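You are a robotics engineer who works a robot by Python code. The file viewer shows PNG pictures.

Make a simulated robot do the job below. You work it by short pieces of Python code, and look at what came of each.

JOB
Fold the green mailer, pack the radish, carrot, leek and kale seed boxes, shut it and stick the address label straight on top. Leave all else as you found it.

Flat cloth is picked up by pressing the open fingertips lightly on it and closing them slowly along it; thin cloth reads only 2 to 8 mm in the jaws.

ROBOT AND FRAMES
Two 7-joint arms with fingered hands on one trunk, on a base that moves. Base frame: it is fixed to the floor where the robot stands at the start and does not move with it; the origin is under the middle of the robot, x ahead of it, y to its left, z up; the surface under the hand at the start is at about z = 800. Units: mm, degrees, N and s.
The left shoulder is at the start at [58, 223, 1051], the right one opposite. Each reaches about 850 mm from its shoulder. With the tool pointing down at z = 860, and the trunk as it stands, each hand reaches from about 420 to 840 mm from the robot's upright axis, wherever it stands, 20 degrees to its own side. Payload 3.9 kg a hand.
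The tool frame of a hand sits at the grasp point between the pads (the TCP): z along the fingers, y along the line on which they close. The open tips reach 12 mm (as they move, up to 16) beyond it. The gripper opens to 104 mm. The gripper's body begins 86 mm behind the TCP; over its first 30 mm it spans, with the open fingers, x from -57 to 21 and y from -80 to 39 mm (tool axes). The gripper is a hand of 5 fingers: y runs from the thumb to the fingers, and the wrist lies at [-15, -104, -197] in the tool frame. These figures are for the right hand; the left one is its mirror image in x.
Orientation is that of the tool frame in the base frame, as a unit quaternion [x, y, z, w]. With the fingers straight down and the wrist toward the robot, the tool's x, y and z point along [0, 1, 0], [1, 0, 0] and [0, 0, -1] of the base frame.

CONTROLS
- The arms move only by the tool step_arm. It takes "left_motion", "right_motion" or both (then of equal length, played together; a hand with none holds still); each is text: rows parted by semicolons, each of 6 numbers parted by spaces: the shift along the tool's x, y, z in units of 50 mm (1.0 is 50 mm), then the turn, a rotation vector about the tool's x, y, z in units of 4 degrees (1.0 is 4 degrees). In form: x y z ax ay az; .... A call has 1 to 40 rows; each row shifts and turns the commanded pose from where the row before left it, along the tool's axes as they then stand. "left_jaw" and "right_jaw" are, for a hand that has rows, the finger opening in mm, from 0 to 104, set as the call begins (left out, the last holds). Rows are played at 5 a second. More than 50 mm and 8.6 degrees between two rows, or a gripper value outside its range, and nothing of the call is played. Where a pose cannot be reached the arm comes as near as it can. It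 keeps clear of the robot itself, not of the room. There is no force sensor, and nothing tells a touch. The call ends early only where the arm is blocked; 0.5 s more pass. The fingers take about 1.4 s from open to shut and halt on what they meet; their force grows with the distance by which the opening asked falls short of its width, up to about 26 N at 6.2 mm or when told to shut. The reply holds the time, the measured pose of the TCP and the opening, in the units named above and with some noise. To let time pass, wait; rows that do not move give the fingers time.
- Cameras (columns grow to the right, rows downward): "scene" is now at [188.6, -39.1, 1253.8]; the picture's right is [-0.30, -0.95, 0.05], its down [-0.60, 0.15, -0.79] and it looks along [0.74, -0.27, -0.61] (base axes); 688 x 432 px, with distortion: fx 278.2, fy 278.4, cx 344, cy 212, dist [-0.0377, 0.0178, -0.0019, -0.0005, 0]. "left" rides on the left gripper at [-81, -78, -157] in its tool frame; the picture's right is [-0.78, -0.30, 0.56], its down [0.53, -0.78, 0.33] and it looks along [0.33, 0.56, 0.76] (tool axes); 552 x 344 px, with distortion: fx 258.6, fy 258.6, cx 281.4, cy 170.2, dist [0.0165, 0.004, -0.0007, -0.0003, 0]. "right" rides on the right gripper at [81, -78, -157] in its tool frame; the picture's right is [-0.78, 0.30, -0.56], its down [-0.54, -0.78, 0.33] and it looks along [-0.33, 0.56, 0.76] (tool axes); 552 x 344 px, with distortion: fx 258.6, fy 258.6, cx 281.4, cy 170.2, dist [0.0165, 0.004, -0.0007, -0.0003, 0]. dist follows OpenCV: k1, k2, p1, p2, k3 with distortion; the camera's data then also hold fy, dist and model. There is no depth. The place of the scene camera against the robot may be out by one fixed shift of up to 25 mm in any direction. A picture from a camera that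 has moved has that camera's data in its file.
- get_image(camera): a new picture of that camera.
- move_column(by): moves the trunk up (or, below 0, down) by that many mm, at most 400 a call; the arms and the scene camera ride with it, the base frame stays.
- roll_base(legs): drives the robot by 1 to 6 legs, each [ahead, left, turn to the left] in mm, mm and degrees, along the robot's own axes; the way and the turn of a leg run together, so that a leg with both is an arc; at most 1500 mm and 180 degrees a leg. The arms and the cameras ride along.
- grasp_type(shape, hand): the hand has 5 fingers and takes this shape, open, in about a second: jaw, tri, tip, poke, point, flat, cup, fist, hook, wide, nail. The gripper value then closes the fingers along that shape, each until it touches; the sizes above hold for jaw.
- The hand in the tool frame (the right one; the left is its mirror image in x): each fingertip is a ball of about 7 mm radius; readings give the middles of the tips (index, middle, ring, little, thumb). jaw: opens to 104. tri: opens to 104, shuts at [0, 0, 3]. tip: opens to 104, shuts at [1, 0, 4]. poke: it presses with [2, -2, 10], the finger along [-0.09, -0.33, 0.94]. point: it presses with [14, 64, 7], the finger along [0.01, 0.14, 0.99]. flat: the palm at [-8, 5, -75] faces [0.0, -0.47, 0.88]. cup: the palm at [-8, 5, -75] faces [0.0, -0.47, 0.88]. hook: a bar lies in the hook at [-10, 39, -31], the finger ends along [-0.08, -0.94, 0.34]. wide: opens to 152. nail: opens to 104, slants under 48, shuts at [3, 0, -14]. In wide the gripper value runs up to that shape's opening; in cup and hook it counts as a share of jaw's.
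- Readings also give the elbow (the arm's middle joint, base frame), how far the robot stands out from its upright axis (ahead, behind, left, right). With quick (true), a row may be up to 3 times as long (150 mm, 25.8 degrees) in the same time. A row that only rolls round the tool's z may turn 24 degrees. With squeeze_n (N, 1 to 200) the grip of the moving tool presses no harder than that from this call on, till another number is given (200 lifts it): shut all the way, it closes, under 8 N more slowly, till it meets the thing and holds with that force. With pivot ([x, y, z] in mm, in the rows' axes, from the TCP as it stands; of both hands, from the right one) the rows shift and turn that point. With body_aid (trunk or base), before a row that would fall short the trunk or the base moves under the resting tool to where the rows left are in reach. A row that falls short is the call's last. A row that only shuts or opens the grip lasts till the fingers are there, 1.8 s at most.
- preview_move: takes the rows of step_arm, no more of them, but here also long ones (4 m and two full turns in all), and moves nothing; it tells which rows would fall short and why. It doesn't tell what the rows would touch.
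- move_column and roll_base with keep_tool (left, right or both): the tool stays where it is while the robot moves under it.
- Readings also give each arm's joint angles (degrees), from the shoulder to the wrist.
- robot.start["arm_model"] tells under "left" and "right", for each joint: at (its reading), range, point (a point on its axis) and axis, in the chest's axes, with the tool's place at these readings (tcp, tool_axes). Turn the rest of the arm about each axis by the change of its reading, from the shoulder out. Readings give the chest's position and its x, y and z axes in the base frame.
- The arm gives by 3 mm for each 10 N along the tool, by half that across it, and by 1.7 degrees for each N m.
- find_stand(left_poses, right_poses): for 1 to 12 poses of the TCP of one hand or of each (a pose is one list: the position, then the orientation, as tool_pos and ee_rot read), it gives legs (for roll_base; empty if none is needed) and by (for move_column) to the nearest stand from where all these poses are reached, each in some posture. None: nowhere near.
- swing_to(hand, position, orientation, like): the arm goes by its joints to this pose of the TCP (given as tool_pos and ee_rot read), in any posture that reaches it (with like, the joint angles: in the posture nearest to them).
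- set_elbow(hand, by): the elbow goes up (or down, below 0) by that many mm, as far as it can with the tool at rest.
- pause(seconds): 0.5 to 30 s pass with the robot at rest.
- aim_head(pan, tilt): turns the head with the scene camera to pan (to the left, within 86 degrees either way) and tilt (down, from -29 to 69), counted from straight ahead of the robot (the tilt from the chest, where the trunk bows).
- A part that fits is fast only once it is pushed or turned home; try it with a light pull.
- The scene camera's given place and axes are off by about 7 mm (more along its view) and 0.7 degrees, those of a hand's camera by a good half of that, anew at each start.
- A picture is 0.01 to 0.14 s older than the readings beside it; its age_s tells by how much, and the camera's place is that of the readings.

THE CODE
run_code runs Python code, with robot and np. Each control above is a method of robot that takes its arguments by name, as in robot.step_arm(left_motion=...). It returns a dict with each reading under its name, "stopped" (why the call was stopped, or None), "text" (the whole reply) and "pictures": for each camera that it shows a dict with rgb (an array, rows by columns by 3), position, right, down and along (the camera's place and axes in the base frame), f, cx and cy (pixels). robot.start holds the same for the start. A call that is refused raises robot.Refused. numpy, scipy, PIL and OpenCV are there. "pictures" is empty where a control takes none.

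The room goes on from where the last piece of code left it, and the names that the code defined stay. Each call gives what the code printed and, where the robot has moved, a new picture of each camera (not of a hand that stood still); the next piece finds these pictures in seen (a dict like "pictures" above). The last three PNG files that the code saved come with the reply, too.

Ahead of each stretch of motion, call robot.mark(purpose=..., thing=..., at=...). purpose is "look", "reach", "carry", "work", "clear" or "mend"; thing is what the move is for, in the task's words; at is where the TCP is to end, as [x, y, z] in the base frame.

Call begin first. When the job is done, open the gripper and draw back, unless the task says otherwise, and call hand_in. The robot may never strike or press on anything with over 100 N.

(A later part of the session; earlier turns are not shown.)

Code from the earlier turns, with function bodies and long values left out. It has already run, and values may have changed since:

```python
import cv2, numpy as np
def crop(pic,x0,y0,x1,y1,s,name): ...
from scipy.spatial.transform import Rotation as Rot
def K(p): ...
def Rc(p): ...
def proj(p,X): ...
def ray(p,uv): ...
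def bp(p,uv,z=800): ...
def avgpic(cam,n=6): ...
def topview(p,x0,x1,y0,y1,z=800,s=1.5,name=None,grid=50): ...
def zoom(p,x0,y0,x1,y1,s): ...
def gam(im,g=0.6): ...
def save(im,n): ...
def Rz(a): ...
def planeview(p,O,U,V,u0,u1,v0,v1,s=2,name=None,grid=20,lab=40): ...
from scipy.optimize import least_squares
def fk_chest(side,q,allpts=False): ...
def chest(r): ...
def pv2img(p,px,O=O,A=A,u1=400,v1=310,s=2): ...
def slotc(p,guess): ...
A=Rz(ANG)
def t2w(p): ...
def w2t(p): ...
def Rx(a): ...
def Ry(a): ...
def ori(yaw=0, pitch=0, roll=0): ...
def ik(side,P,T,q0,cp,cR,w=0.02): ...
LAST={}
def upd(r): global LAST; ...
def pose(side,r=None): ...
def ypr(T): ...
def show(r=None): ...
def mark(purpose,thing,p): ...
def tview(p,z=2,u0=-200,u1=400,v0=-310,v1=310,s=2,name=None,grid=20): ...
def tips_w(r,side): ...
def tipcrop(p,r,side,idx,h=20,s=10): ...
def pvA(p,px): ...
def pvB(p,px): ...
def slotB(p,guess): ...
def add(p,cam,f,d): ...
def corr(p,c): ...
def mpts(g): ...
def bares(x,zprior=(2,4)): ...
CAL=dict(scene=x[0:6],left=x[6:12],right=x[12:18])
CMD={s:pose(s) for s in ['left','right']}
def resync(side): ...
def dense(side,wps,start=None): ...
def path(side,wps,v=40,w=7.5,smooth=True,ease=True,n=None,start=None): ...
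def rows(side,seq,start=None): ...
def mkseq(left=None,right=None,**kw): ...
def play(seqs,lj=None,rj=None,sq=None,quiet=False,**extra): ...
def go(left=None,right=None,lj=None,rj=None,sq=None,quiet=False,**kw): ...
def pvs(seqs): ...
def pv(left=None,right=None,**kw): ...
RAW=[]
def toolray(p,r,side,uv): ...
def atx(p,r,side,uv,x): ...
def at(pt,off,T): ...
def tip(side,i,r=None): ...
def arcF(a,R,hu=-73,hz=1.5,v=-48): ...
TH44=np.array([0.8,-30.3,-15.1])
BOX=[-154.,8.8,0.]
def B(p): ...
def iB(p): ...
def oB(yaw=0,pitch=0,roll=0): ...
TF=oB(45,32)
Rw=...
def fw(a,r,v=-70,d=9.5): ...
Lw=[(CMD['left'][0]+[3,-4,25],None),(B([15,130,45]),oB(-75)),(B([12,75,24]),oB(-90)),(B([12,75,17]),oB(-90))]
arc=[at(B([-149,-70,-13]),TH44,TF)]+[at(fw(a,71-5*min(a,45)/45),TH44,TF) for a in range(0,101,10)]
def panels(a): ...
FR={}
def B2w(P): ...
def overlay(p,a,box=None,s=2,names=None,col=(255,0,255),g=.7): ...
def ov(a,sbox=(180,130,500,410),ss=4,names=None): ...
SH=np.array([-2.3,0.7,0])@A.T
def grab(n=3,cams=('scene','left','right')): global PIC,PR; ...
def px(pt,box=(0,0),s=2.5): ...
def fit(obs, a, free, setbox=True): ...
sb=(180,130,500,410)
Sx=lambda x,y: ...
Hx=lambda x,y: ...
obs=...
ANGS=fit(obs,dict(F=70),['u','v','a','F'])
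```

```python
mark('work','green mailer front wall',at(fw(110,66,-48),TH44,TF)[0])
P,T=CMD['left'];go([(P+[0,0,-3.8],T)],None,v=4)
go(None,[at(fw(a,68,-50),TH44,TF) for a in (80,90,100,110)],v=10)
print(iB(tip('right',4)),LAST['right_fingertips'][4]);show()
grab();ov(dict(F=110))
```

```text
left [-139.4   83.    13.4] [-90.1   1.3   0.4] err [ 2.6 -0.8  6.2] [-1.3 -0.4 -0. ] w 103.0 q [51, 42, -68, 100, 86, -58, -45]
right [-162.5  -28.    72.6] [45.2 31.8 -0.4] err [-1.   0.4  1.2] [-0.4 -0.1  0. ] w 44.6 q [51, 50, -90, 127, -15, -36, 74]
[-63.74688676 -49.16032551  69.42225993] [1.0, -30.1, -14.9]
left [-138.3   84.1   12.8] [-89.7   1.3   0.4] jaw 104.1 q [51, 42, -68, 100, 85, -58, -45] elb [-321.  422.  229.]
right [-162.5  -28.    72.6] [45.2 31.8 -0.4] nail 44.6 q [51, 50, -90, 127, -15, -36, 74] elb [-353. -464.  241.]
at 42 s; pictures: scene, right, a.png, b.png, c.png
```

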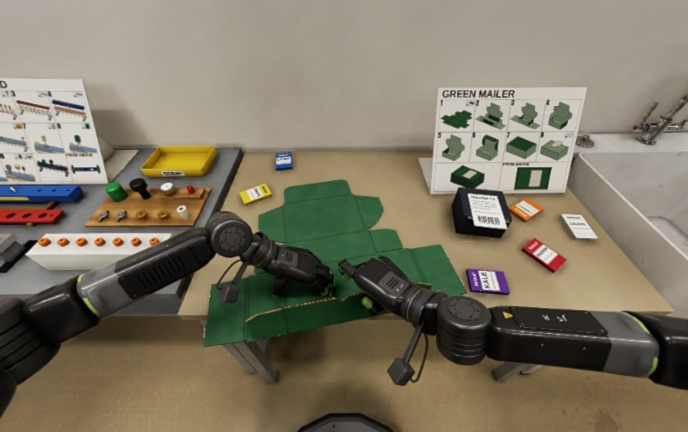

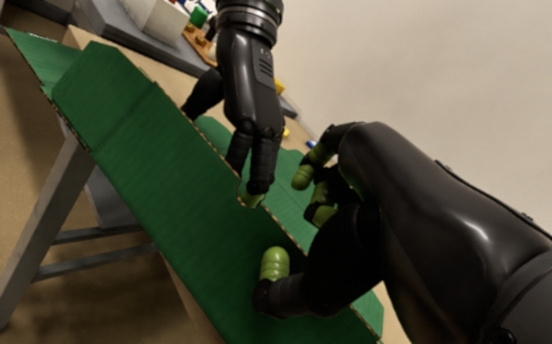

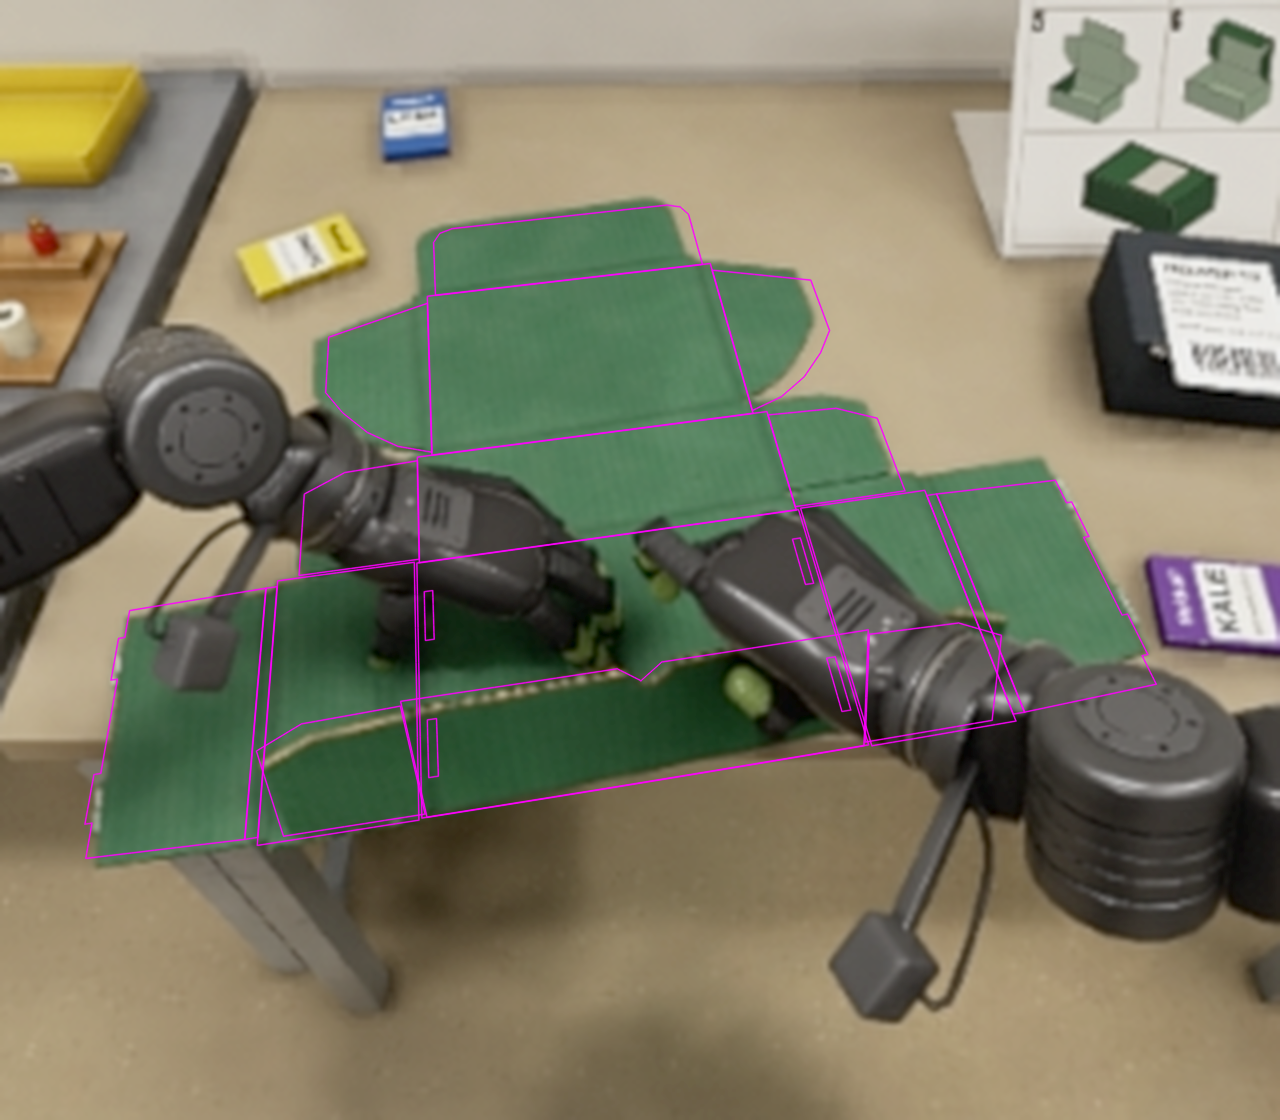

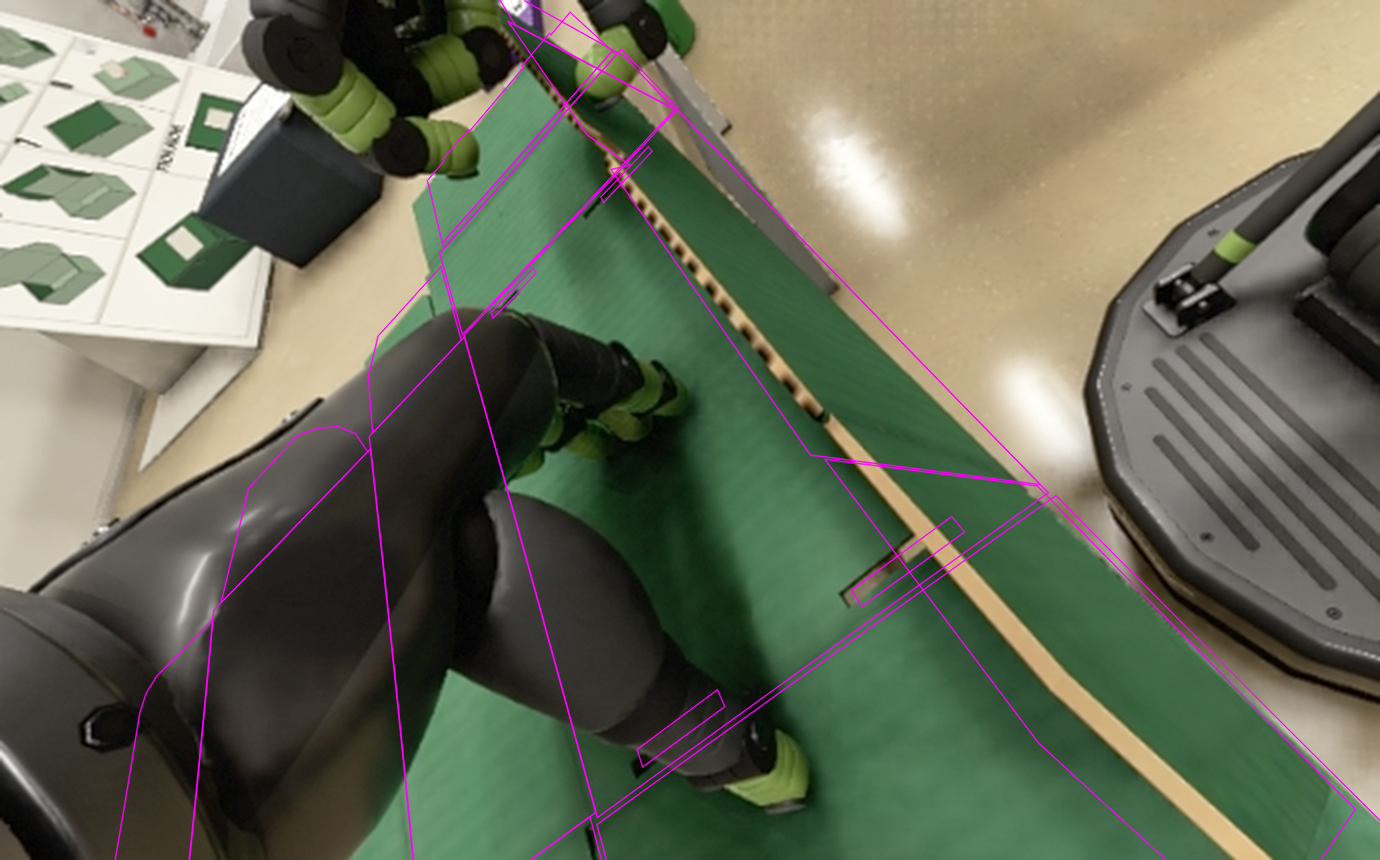

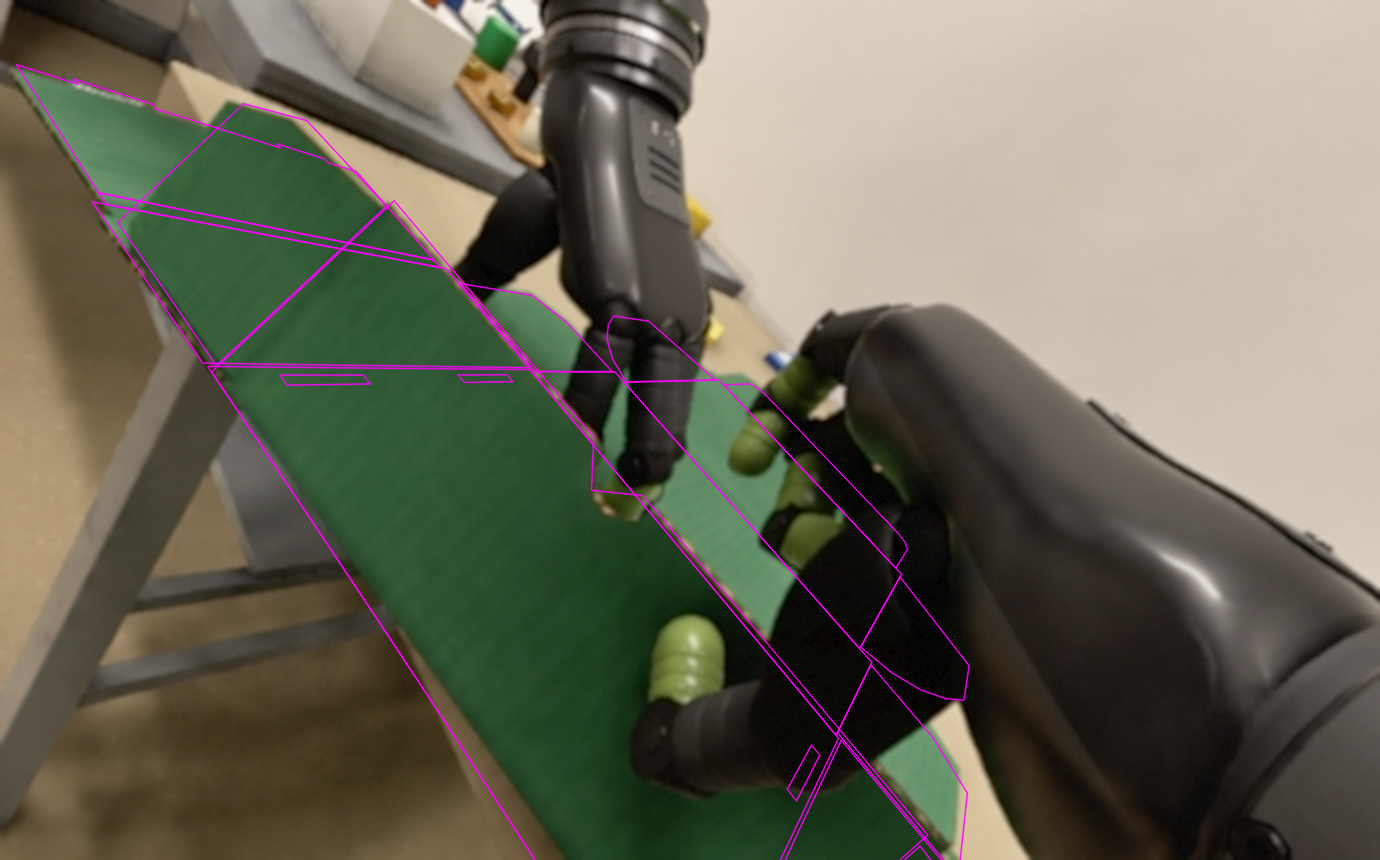

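```python
obs=[('scene','Ir',(70.6,-285.5),Sx(1042,458)),('scene','Il',(-70.6,285.5),Sx(97,865)),('scene','Ir',(-70.6,-285.5),Sx(1150,652)),
('scene','fl',(276,178),Sx(315,341)),('scene','fr',(276,-178),Sx(795,271)),('left','base',(-24,109),Hx(841,594)),('left','F',(-157,115.4),Hx(820,419)),('left','F',(-157,11),Hx(614,172))]
ANGS=fit(obs,dict(F=100),['u','v','a','F'])
print(iB(tip('right',4)))
mark('clear','green mailer front wall',at(fw(68,68,-50),TH44,TF)[0])
go(None,[at(fw(a,68,-48),TH44,TF) for a in (95,85,75,68)],v=12)
print(iB(tip('right',4)),LAST['right_fingertips'][4]);show()
grab();ov(dict(F=80))
```

```text
{'u': -124.5, 'v': 8.0, 'a': 10.7, 'F': 104.6} res [-0.4  0.3 -1.8  0.  -1.   0.8 -0.2 -0.6 -0.5 -0.4  0.1 -0.7  0.1  0.6 -3.7 -6.1]
[-72.10896176 -46.414183    69.42225993]
right [-201.2  -36.7   63. ] [45.4 31.7 -0.3] err [-0.3 -0.1 -0.7] [-0.4  0.   0.2] w 45.1 q [46, 53, -92, 132, -23, -39, 76]
[-110.61481504  -49.32360682   60.50708907] [-0.8, -29.7, -15.4]
left [-137.6   84.4   12.7] [-89.6   1.4   0.6] jaw 97.4 q [51, 42, -68, 100, 85, -58, -44] elb [-322.  424.  226.]
right [-201.2  -36.7   63. ] [45.4 31.7 -0.3] nail 45.1 q [46, 53, -92, 132, -23, -39, 76] elb [-375. -477.  234.]
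at 48 s; pictures: scene, right, left, a.png, b.png, c.png
```

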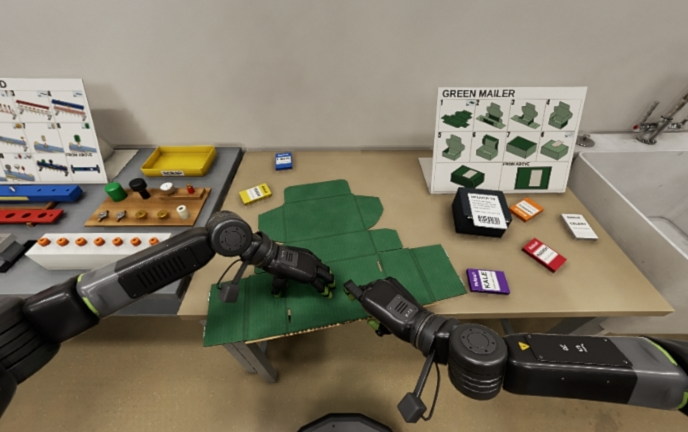

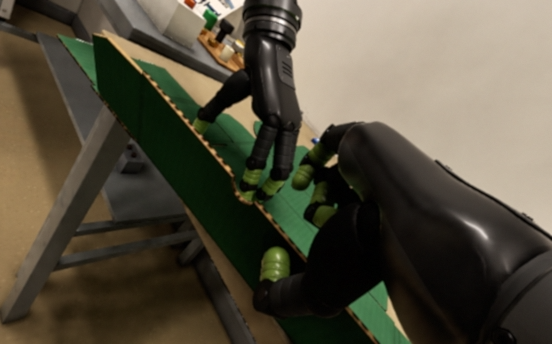

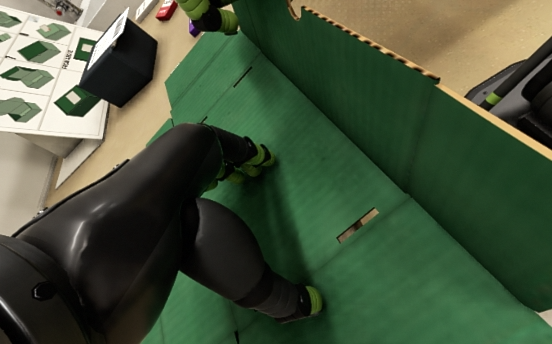

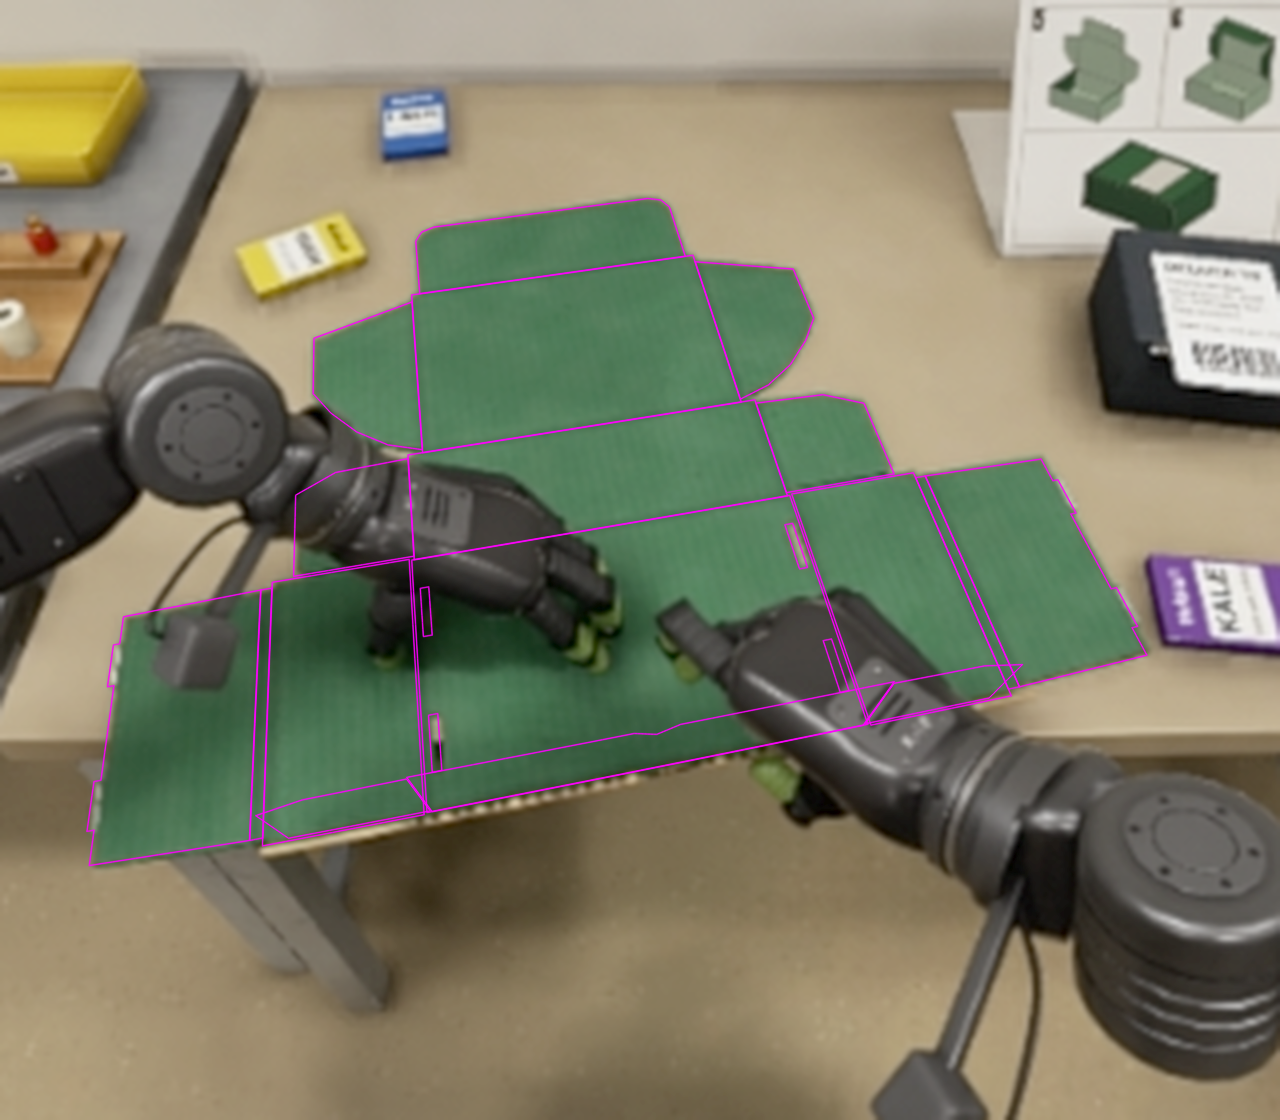

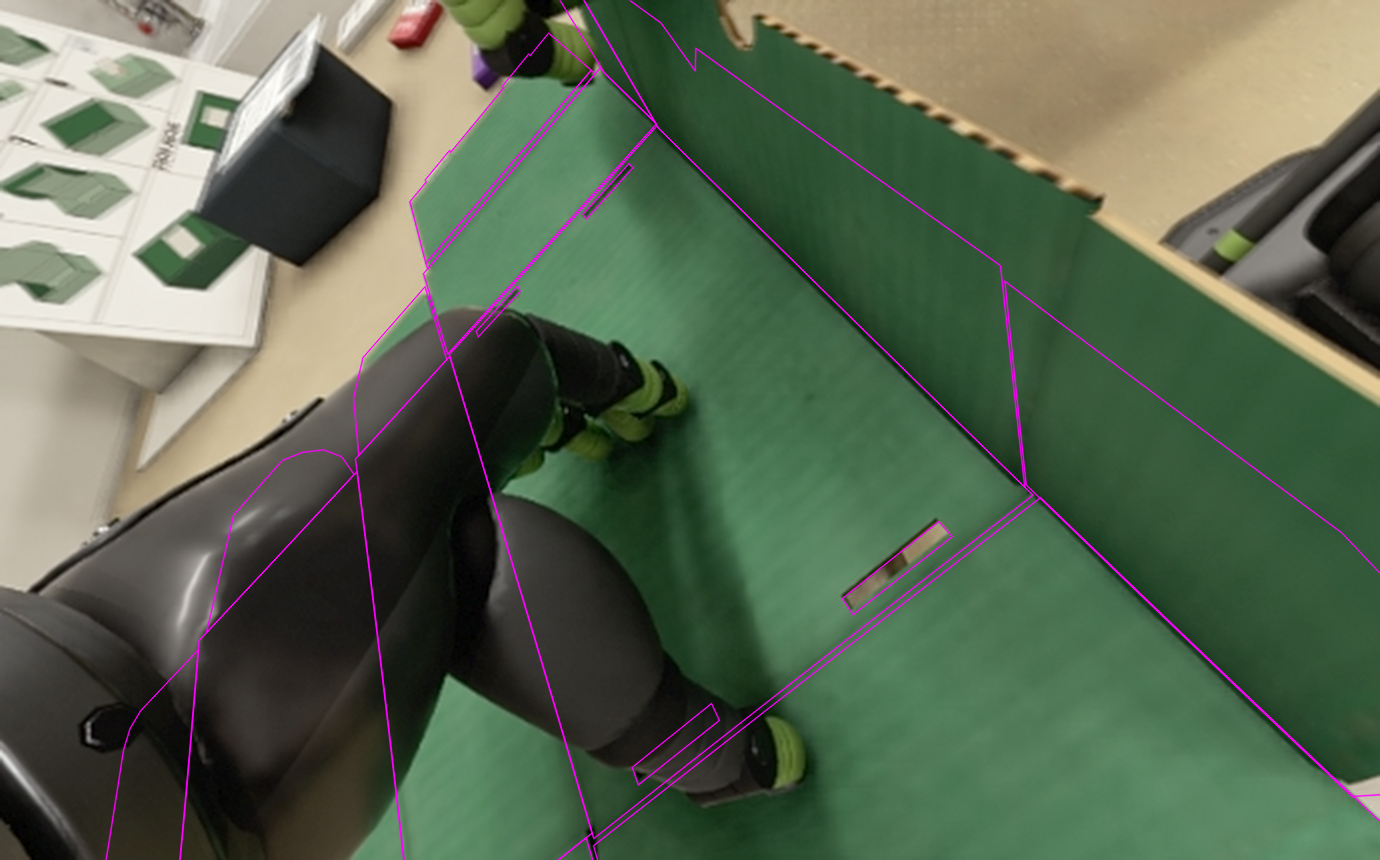

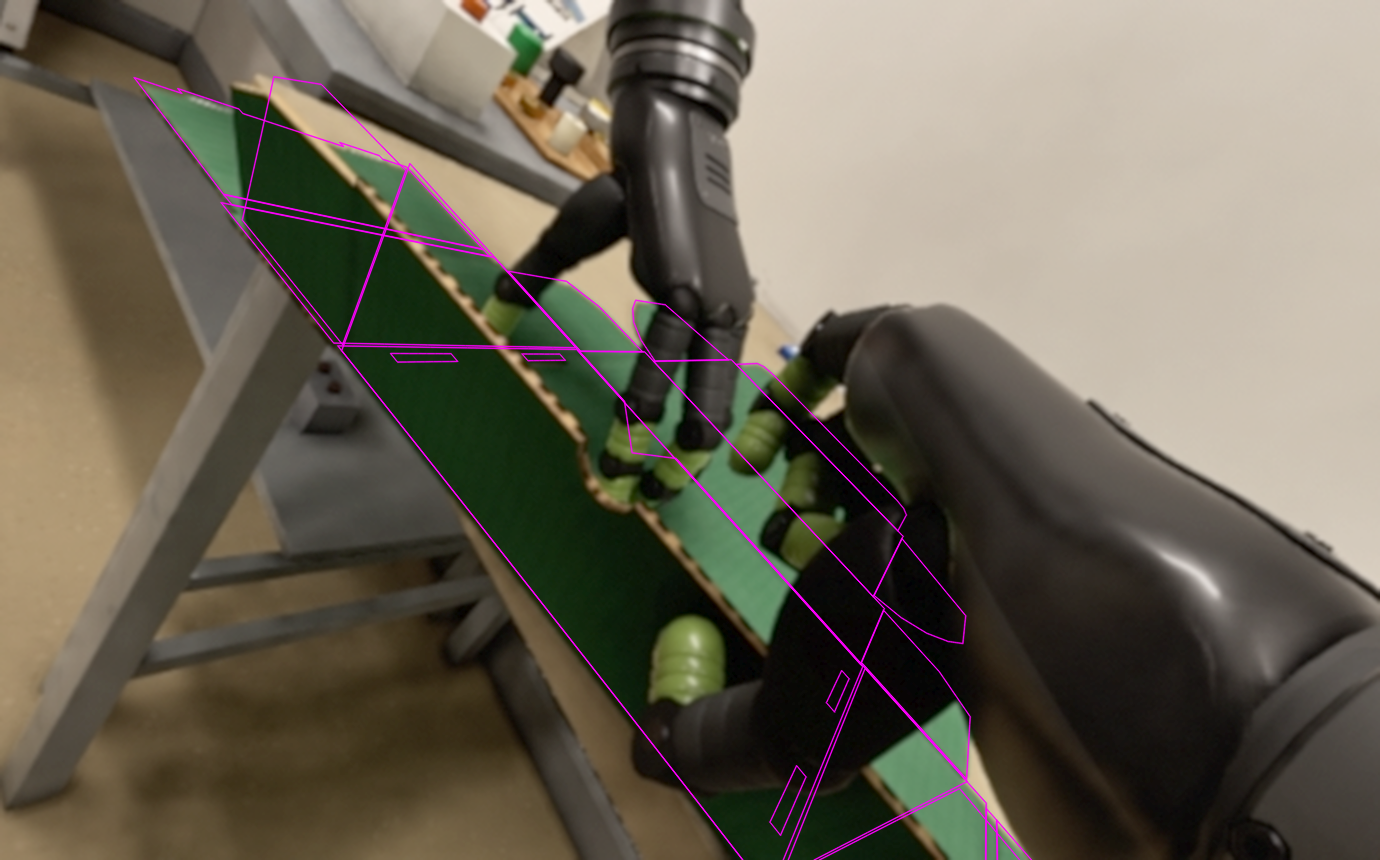

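```python
mark('clear','green mailer front wall',at(fw(42,68,-48),TH44,TF)[0])
go(None,[at(fw(a,68,-48),TH44,TF) for a in (58,50,42)],v=12)
print(iB(tip('right',4)),LAST['right_fingertips'][4]);show()
grab();ov(dict(F=55))
```

```text
right [-221.4  -41.3   43.6] [45.4 31.7 -0.3] err [ 1.7 -0.5  0.9] [-0.4  0.   0.2] w 45.1 q [40, 54, -91, 132, -30, -38, 78]
[-132.95234547  -49.1726372    40.48914185] [0.8, -30.7, -15.3]
left [-138.8   83.8   13.3] [-89.8   1.3   0.3] jaw 93.1 q [51, 42, -68, 100, 85, -58, -45] elb [-322.  422.  231.]
right [-221.4  -41.3   43.6] [45.4 31.7 -0.3] nail 45.1 q [40, 54, -91, 132, -30, -38, 78] elb [-396. -479.  225.]
at 54 s; pictures: scene, right, a.png, b.png, c.png
```

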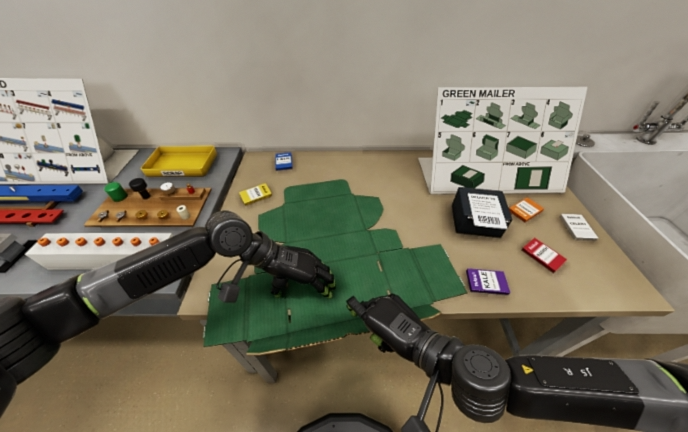

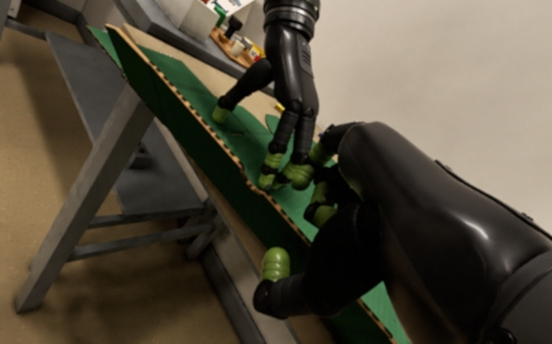

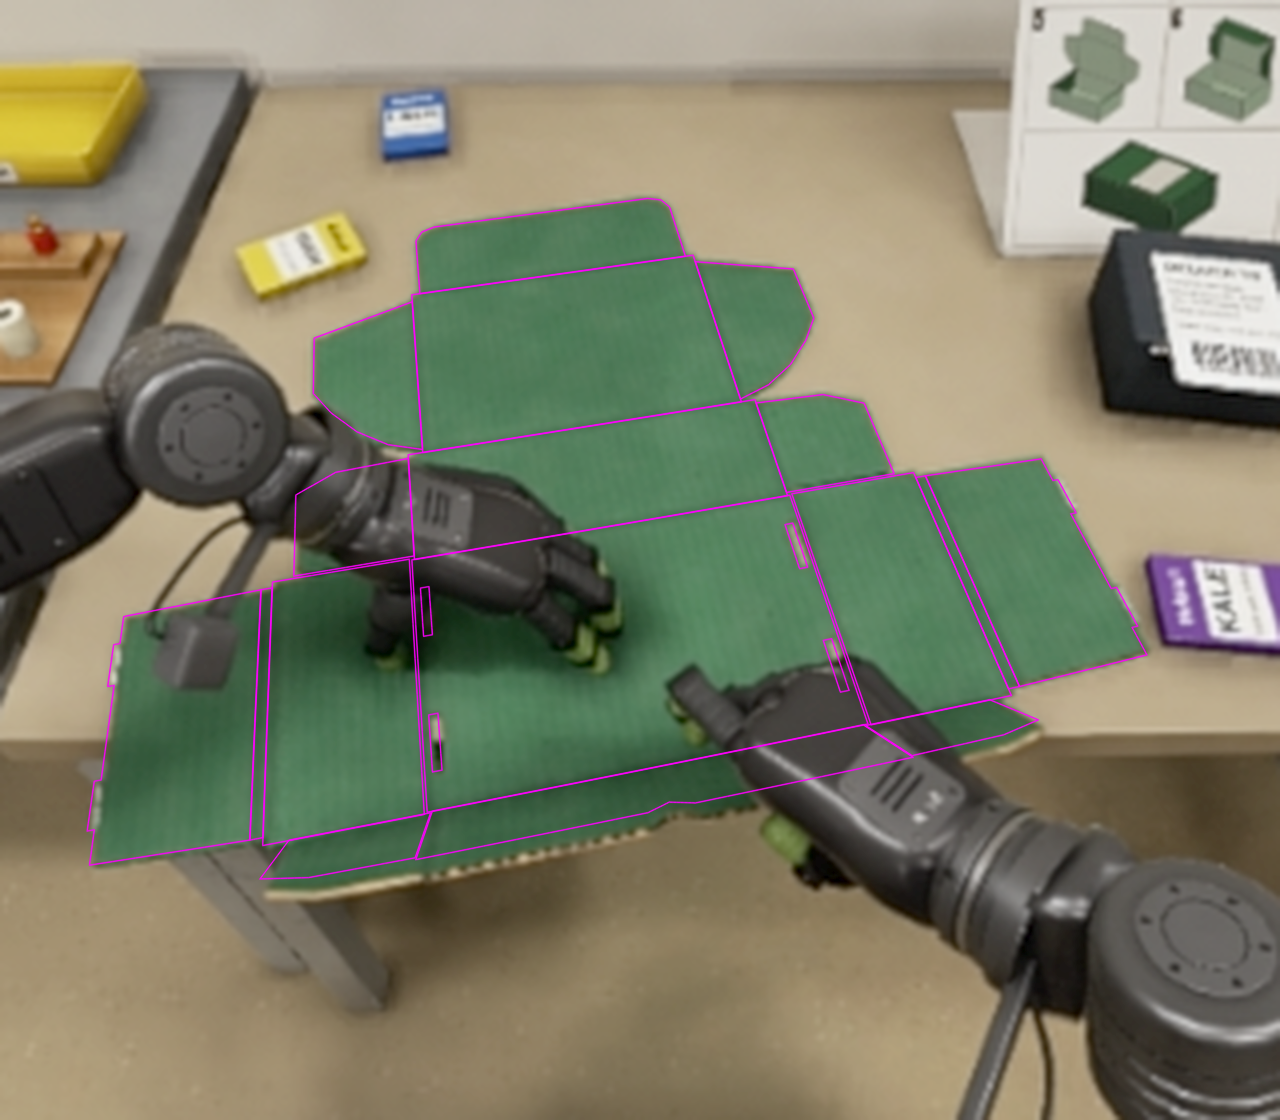

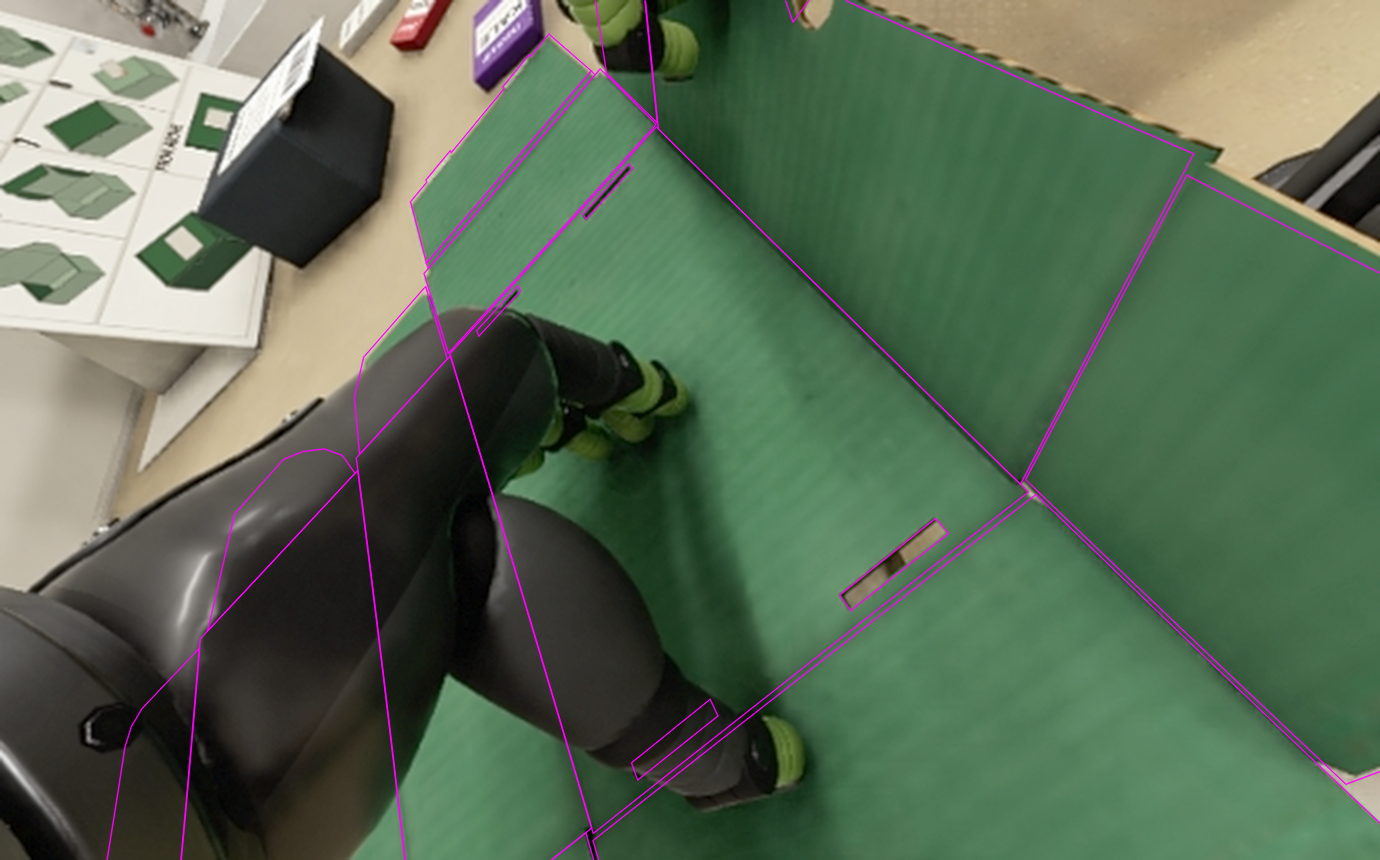

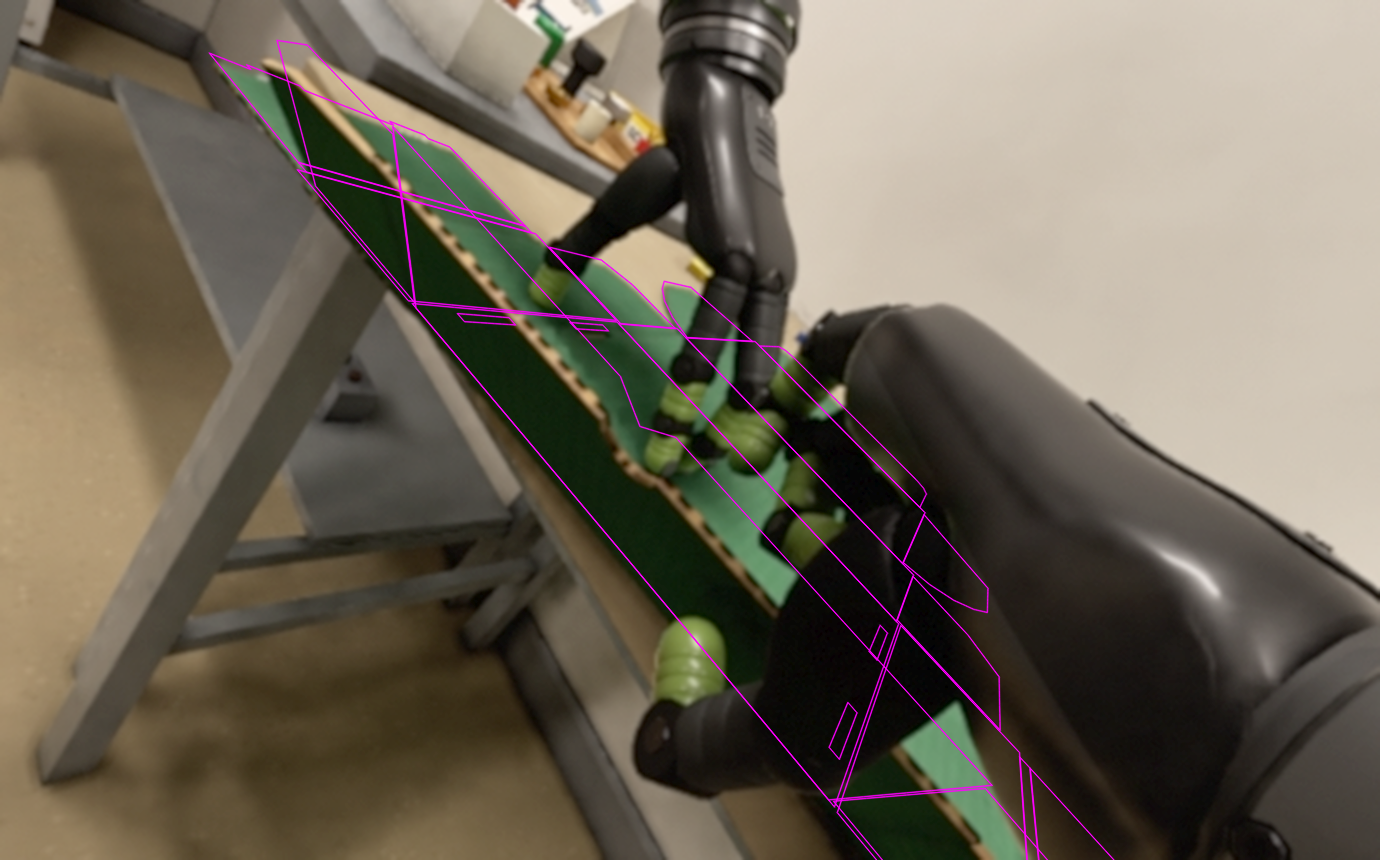

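```python
ANGS=fit([('left','F',(-157,115.4),Hx(1222,150))],dict(F=50),['F'])
TH_=oB(-90,-1.2)
Lw=[(CMD['left'][0]+[2,0,20],None),(B([62,42,26]),TH_),(B([66,40,17]),TH_)]
Rw=[at(fw(40,68,-28),TH44,oB(45,32))]
mark('reach','green mailer base',Lw[-1][0])
go(Lw,Rw,v=20)
go([(B([66,40,7.5]),None)],None,v=4)
print([iB(tip('left',i)).round(1) for i in (0,1,4)],LAST['left_fingertips'])
```

```text
{'F': 50.8} res [-0.3 -2. ]
left [-66.2  62.2  18.3] [-79.8  -0.9  -0.1] err [0.9 2.6 1.3] [-0.3  0.  -0.5] w 99.3 q [56, 33, -68, 87, 82, -59, -37]
right [-232.7  -16.4   41.4] [56.  31.7 -0.4] err [0.1 0.8 0.7] [-0.4 -0.2  0. ] w 45.1 q [45, 52, -94, 129, -25, -28, 74]
left [-65.4  60.4  13.9] [-79.6   0.2   0.4] err [1.7 0.8 6.4] [-1.3 -0.6 -0.2] w 98.1 q [56, 33, -68, 86, 82, -58, -38]
[array([ 61.5, -18. ,  11.2]), array([ 78.5, -17.6,  11.3]), array([68.7, 99.6, 11.9])] [[-6.1, 58.5, 2.9], [10.9, 58.0, 2.9], [28.1, 58.6, 1.6], [42.7, 55.7, -18.5], [0.6, -59.1, 1.8]]
at 58 s; pictures: scene, right, left
```

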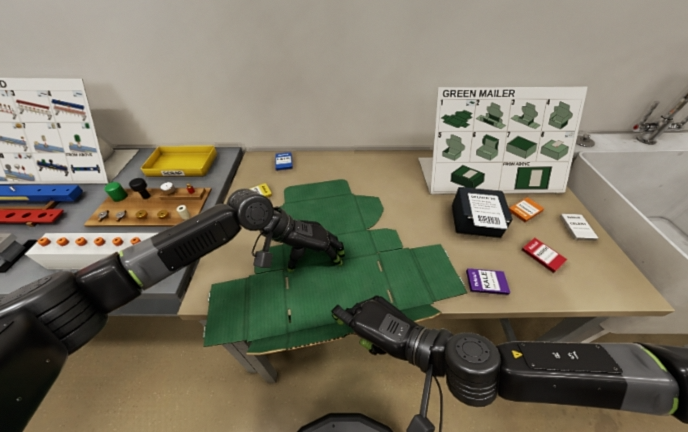

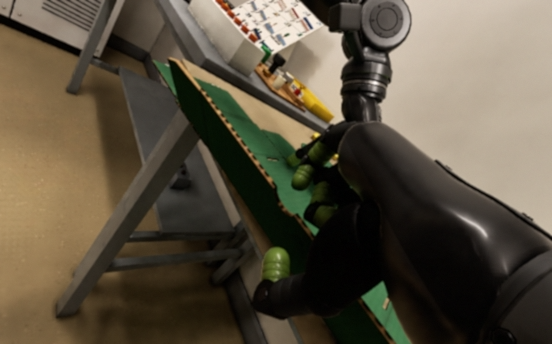

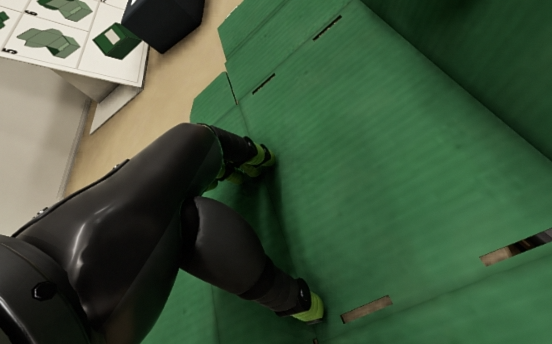

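```python
TF=oB(45,32)
mark('work','green mailer front wall',at(fw(148,67,-28),TH44,TF)[0])
go(None,[at(fw(a,67,-28),TH44,TF) for a in list(range(50,141,10))+[148]],v=14)
print(iB(tip('right',4)),LAST['right_fingertips'][4]);show()
grab();ov(dict(F=148))
```

```text
right [-129.4    5.3   52.4] [56.  31.5 -0.3] err [-4.6  2.1  4.6] [-0.5  0.1  0.1] w 44.6 q [59, 44, -95, 114, -10, -20, 72]
[-29.29255637 -24.2487177   49.73702324] [1.2, -29.4, -14.9]
left [-65.5  59.9  13.4] [-79.2   0.1   0.5] jaw 99.1 q [56, 33, -68, 86, 81, -57, -37] elb [-285.  380.  229.]
right [-129.4    5.3   52.4] [56.  31.5 -0.3] nail 44.6 q [59, 44, -95, 114, -10, -20, 72] elb [-313. -440.  254.]
at 61 s; pictures: scene, right, a.png, b.png, c.png
```

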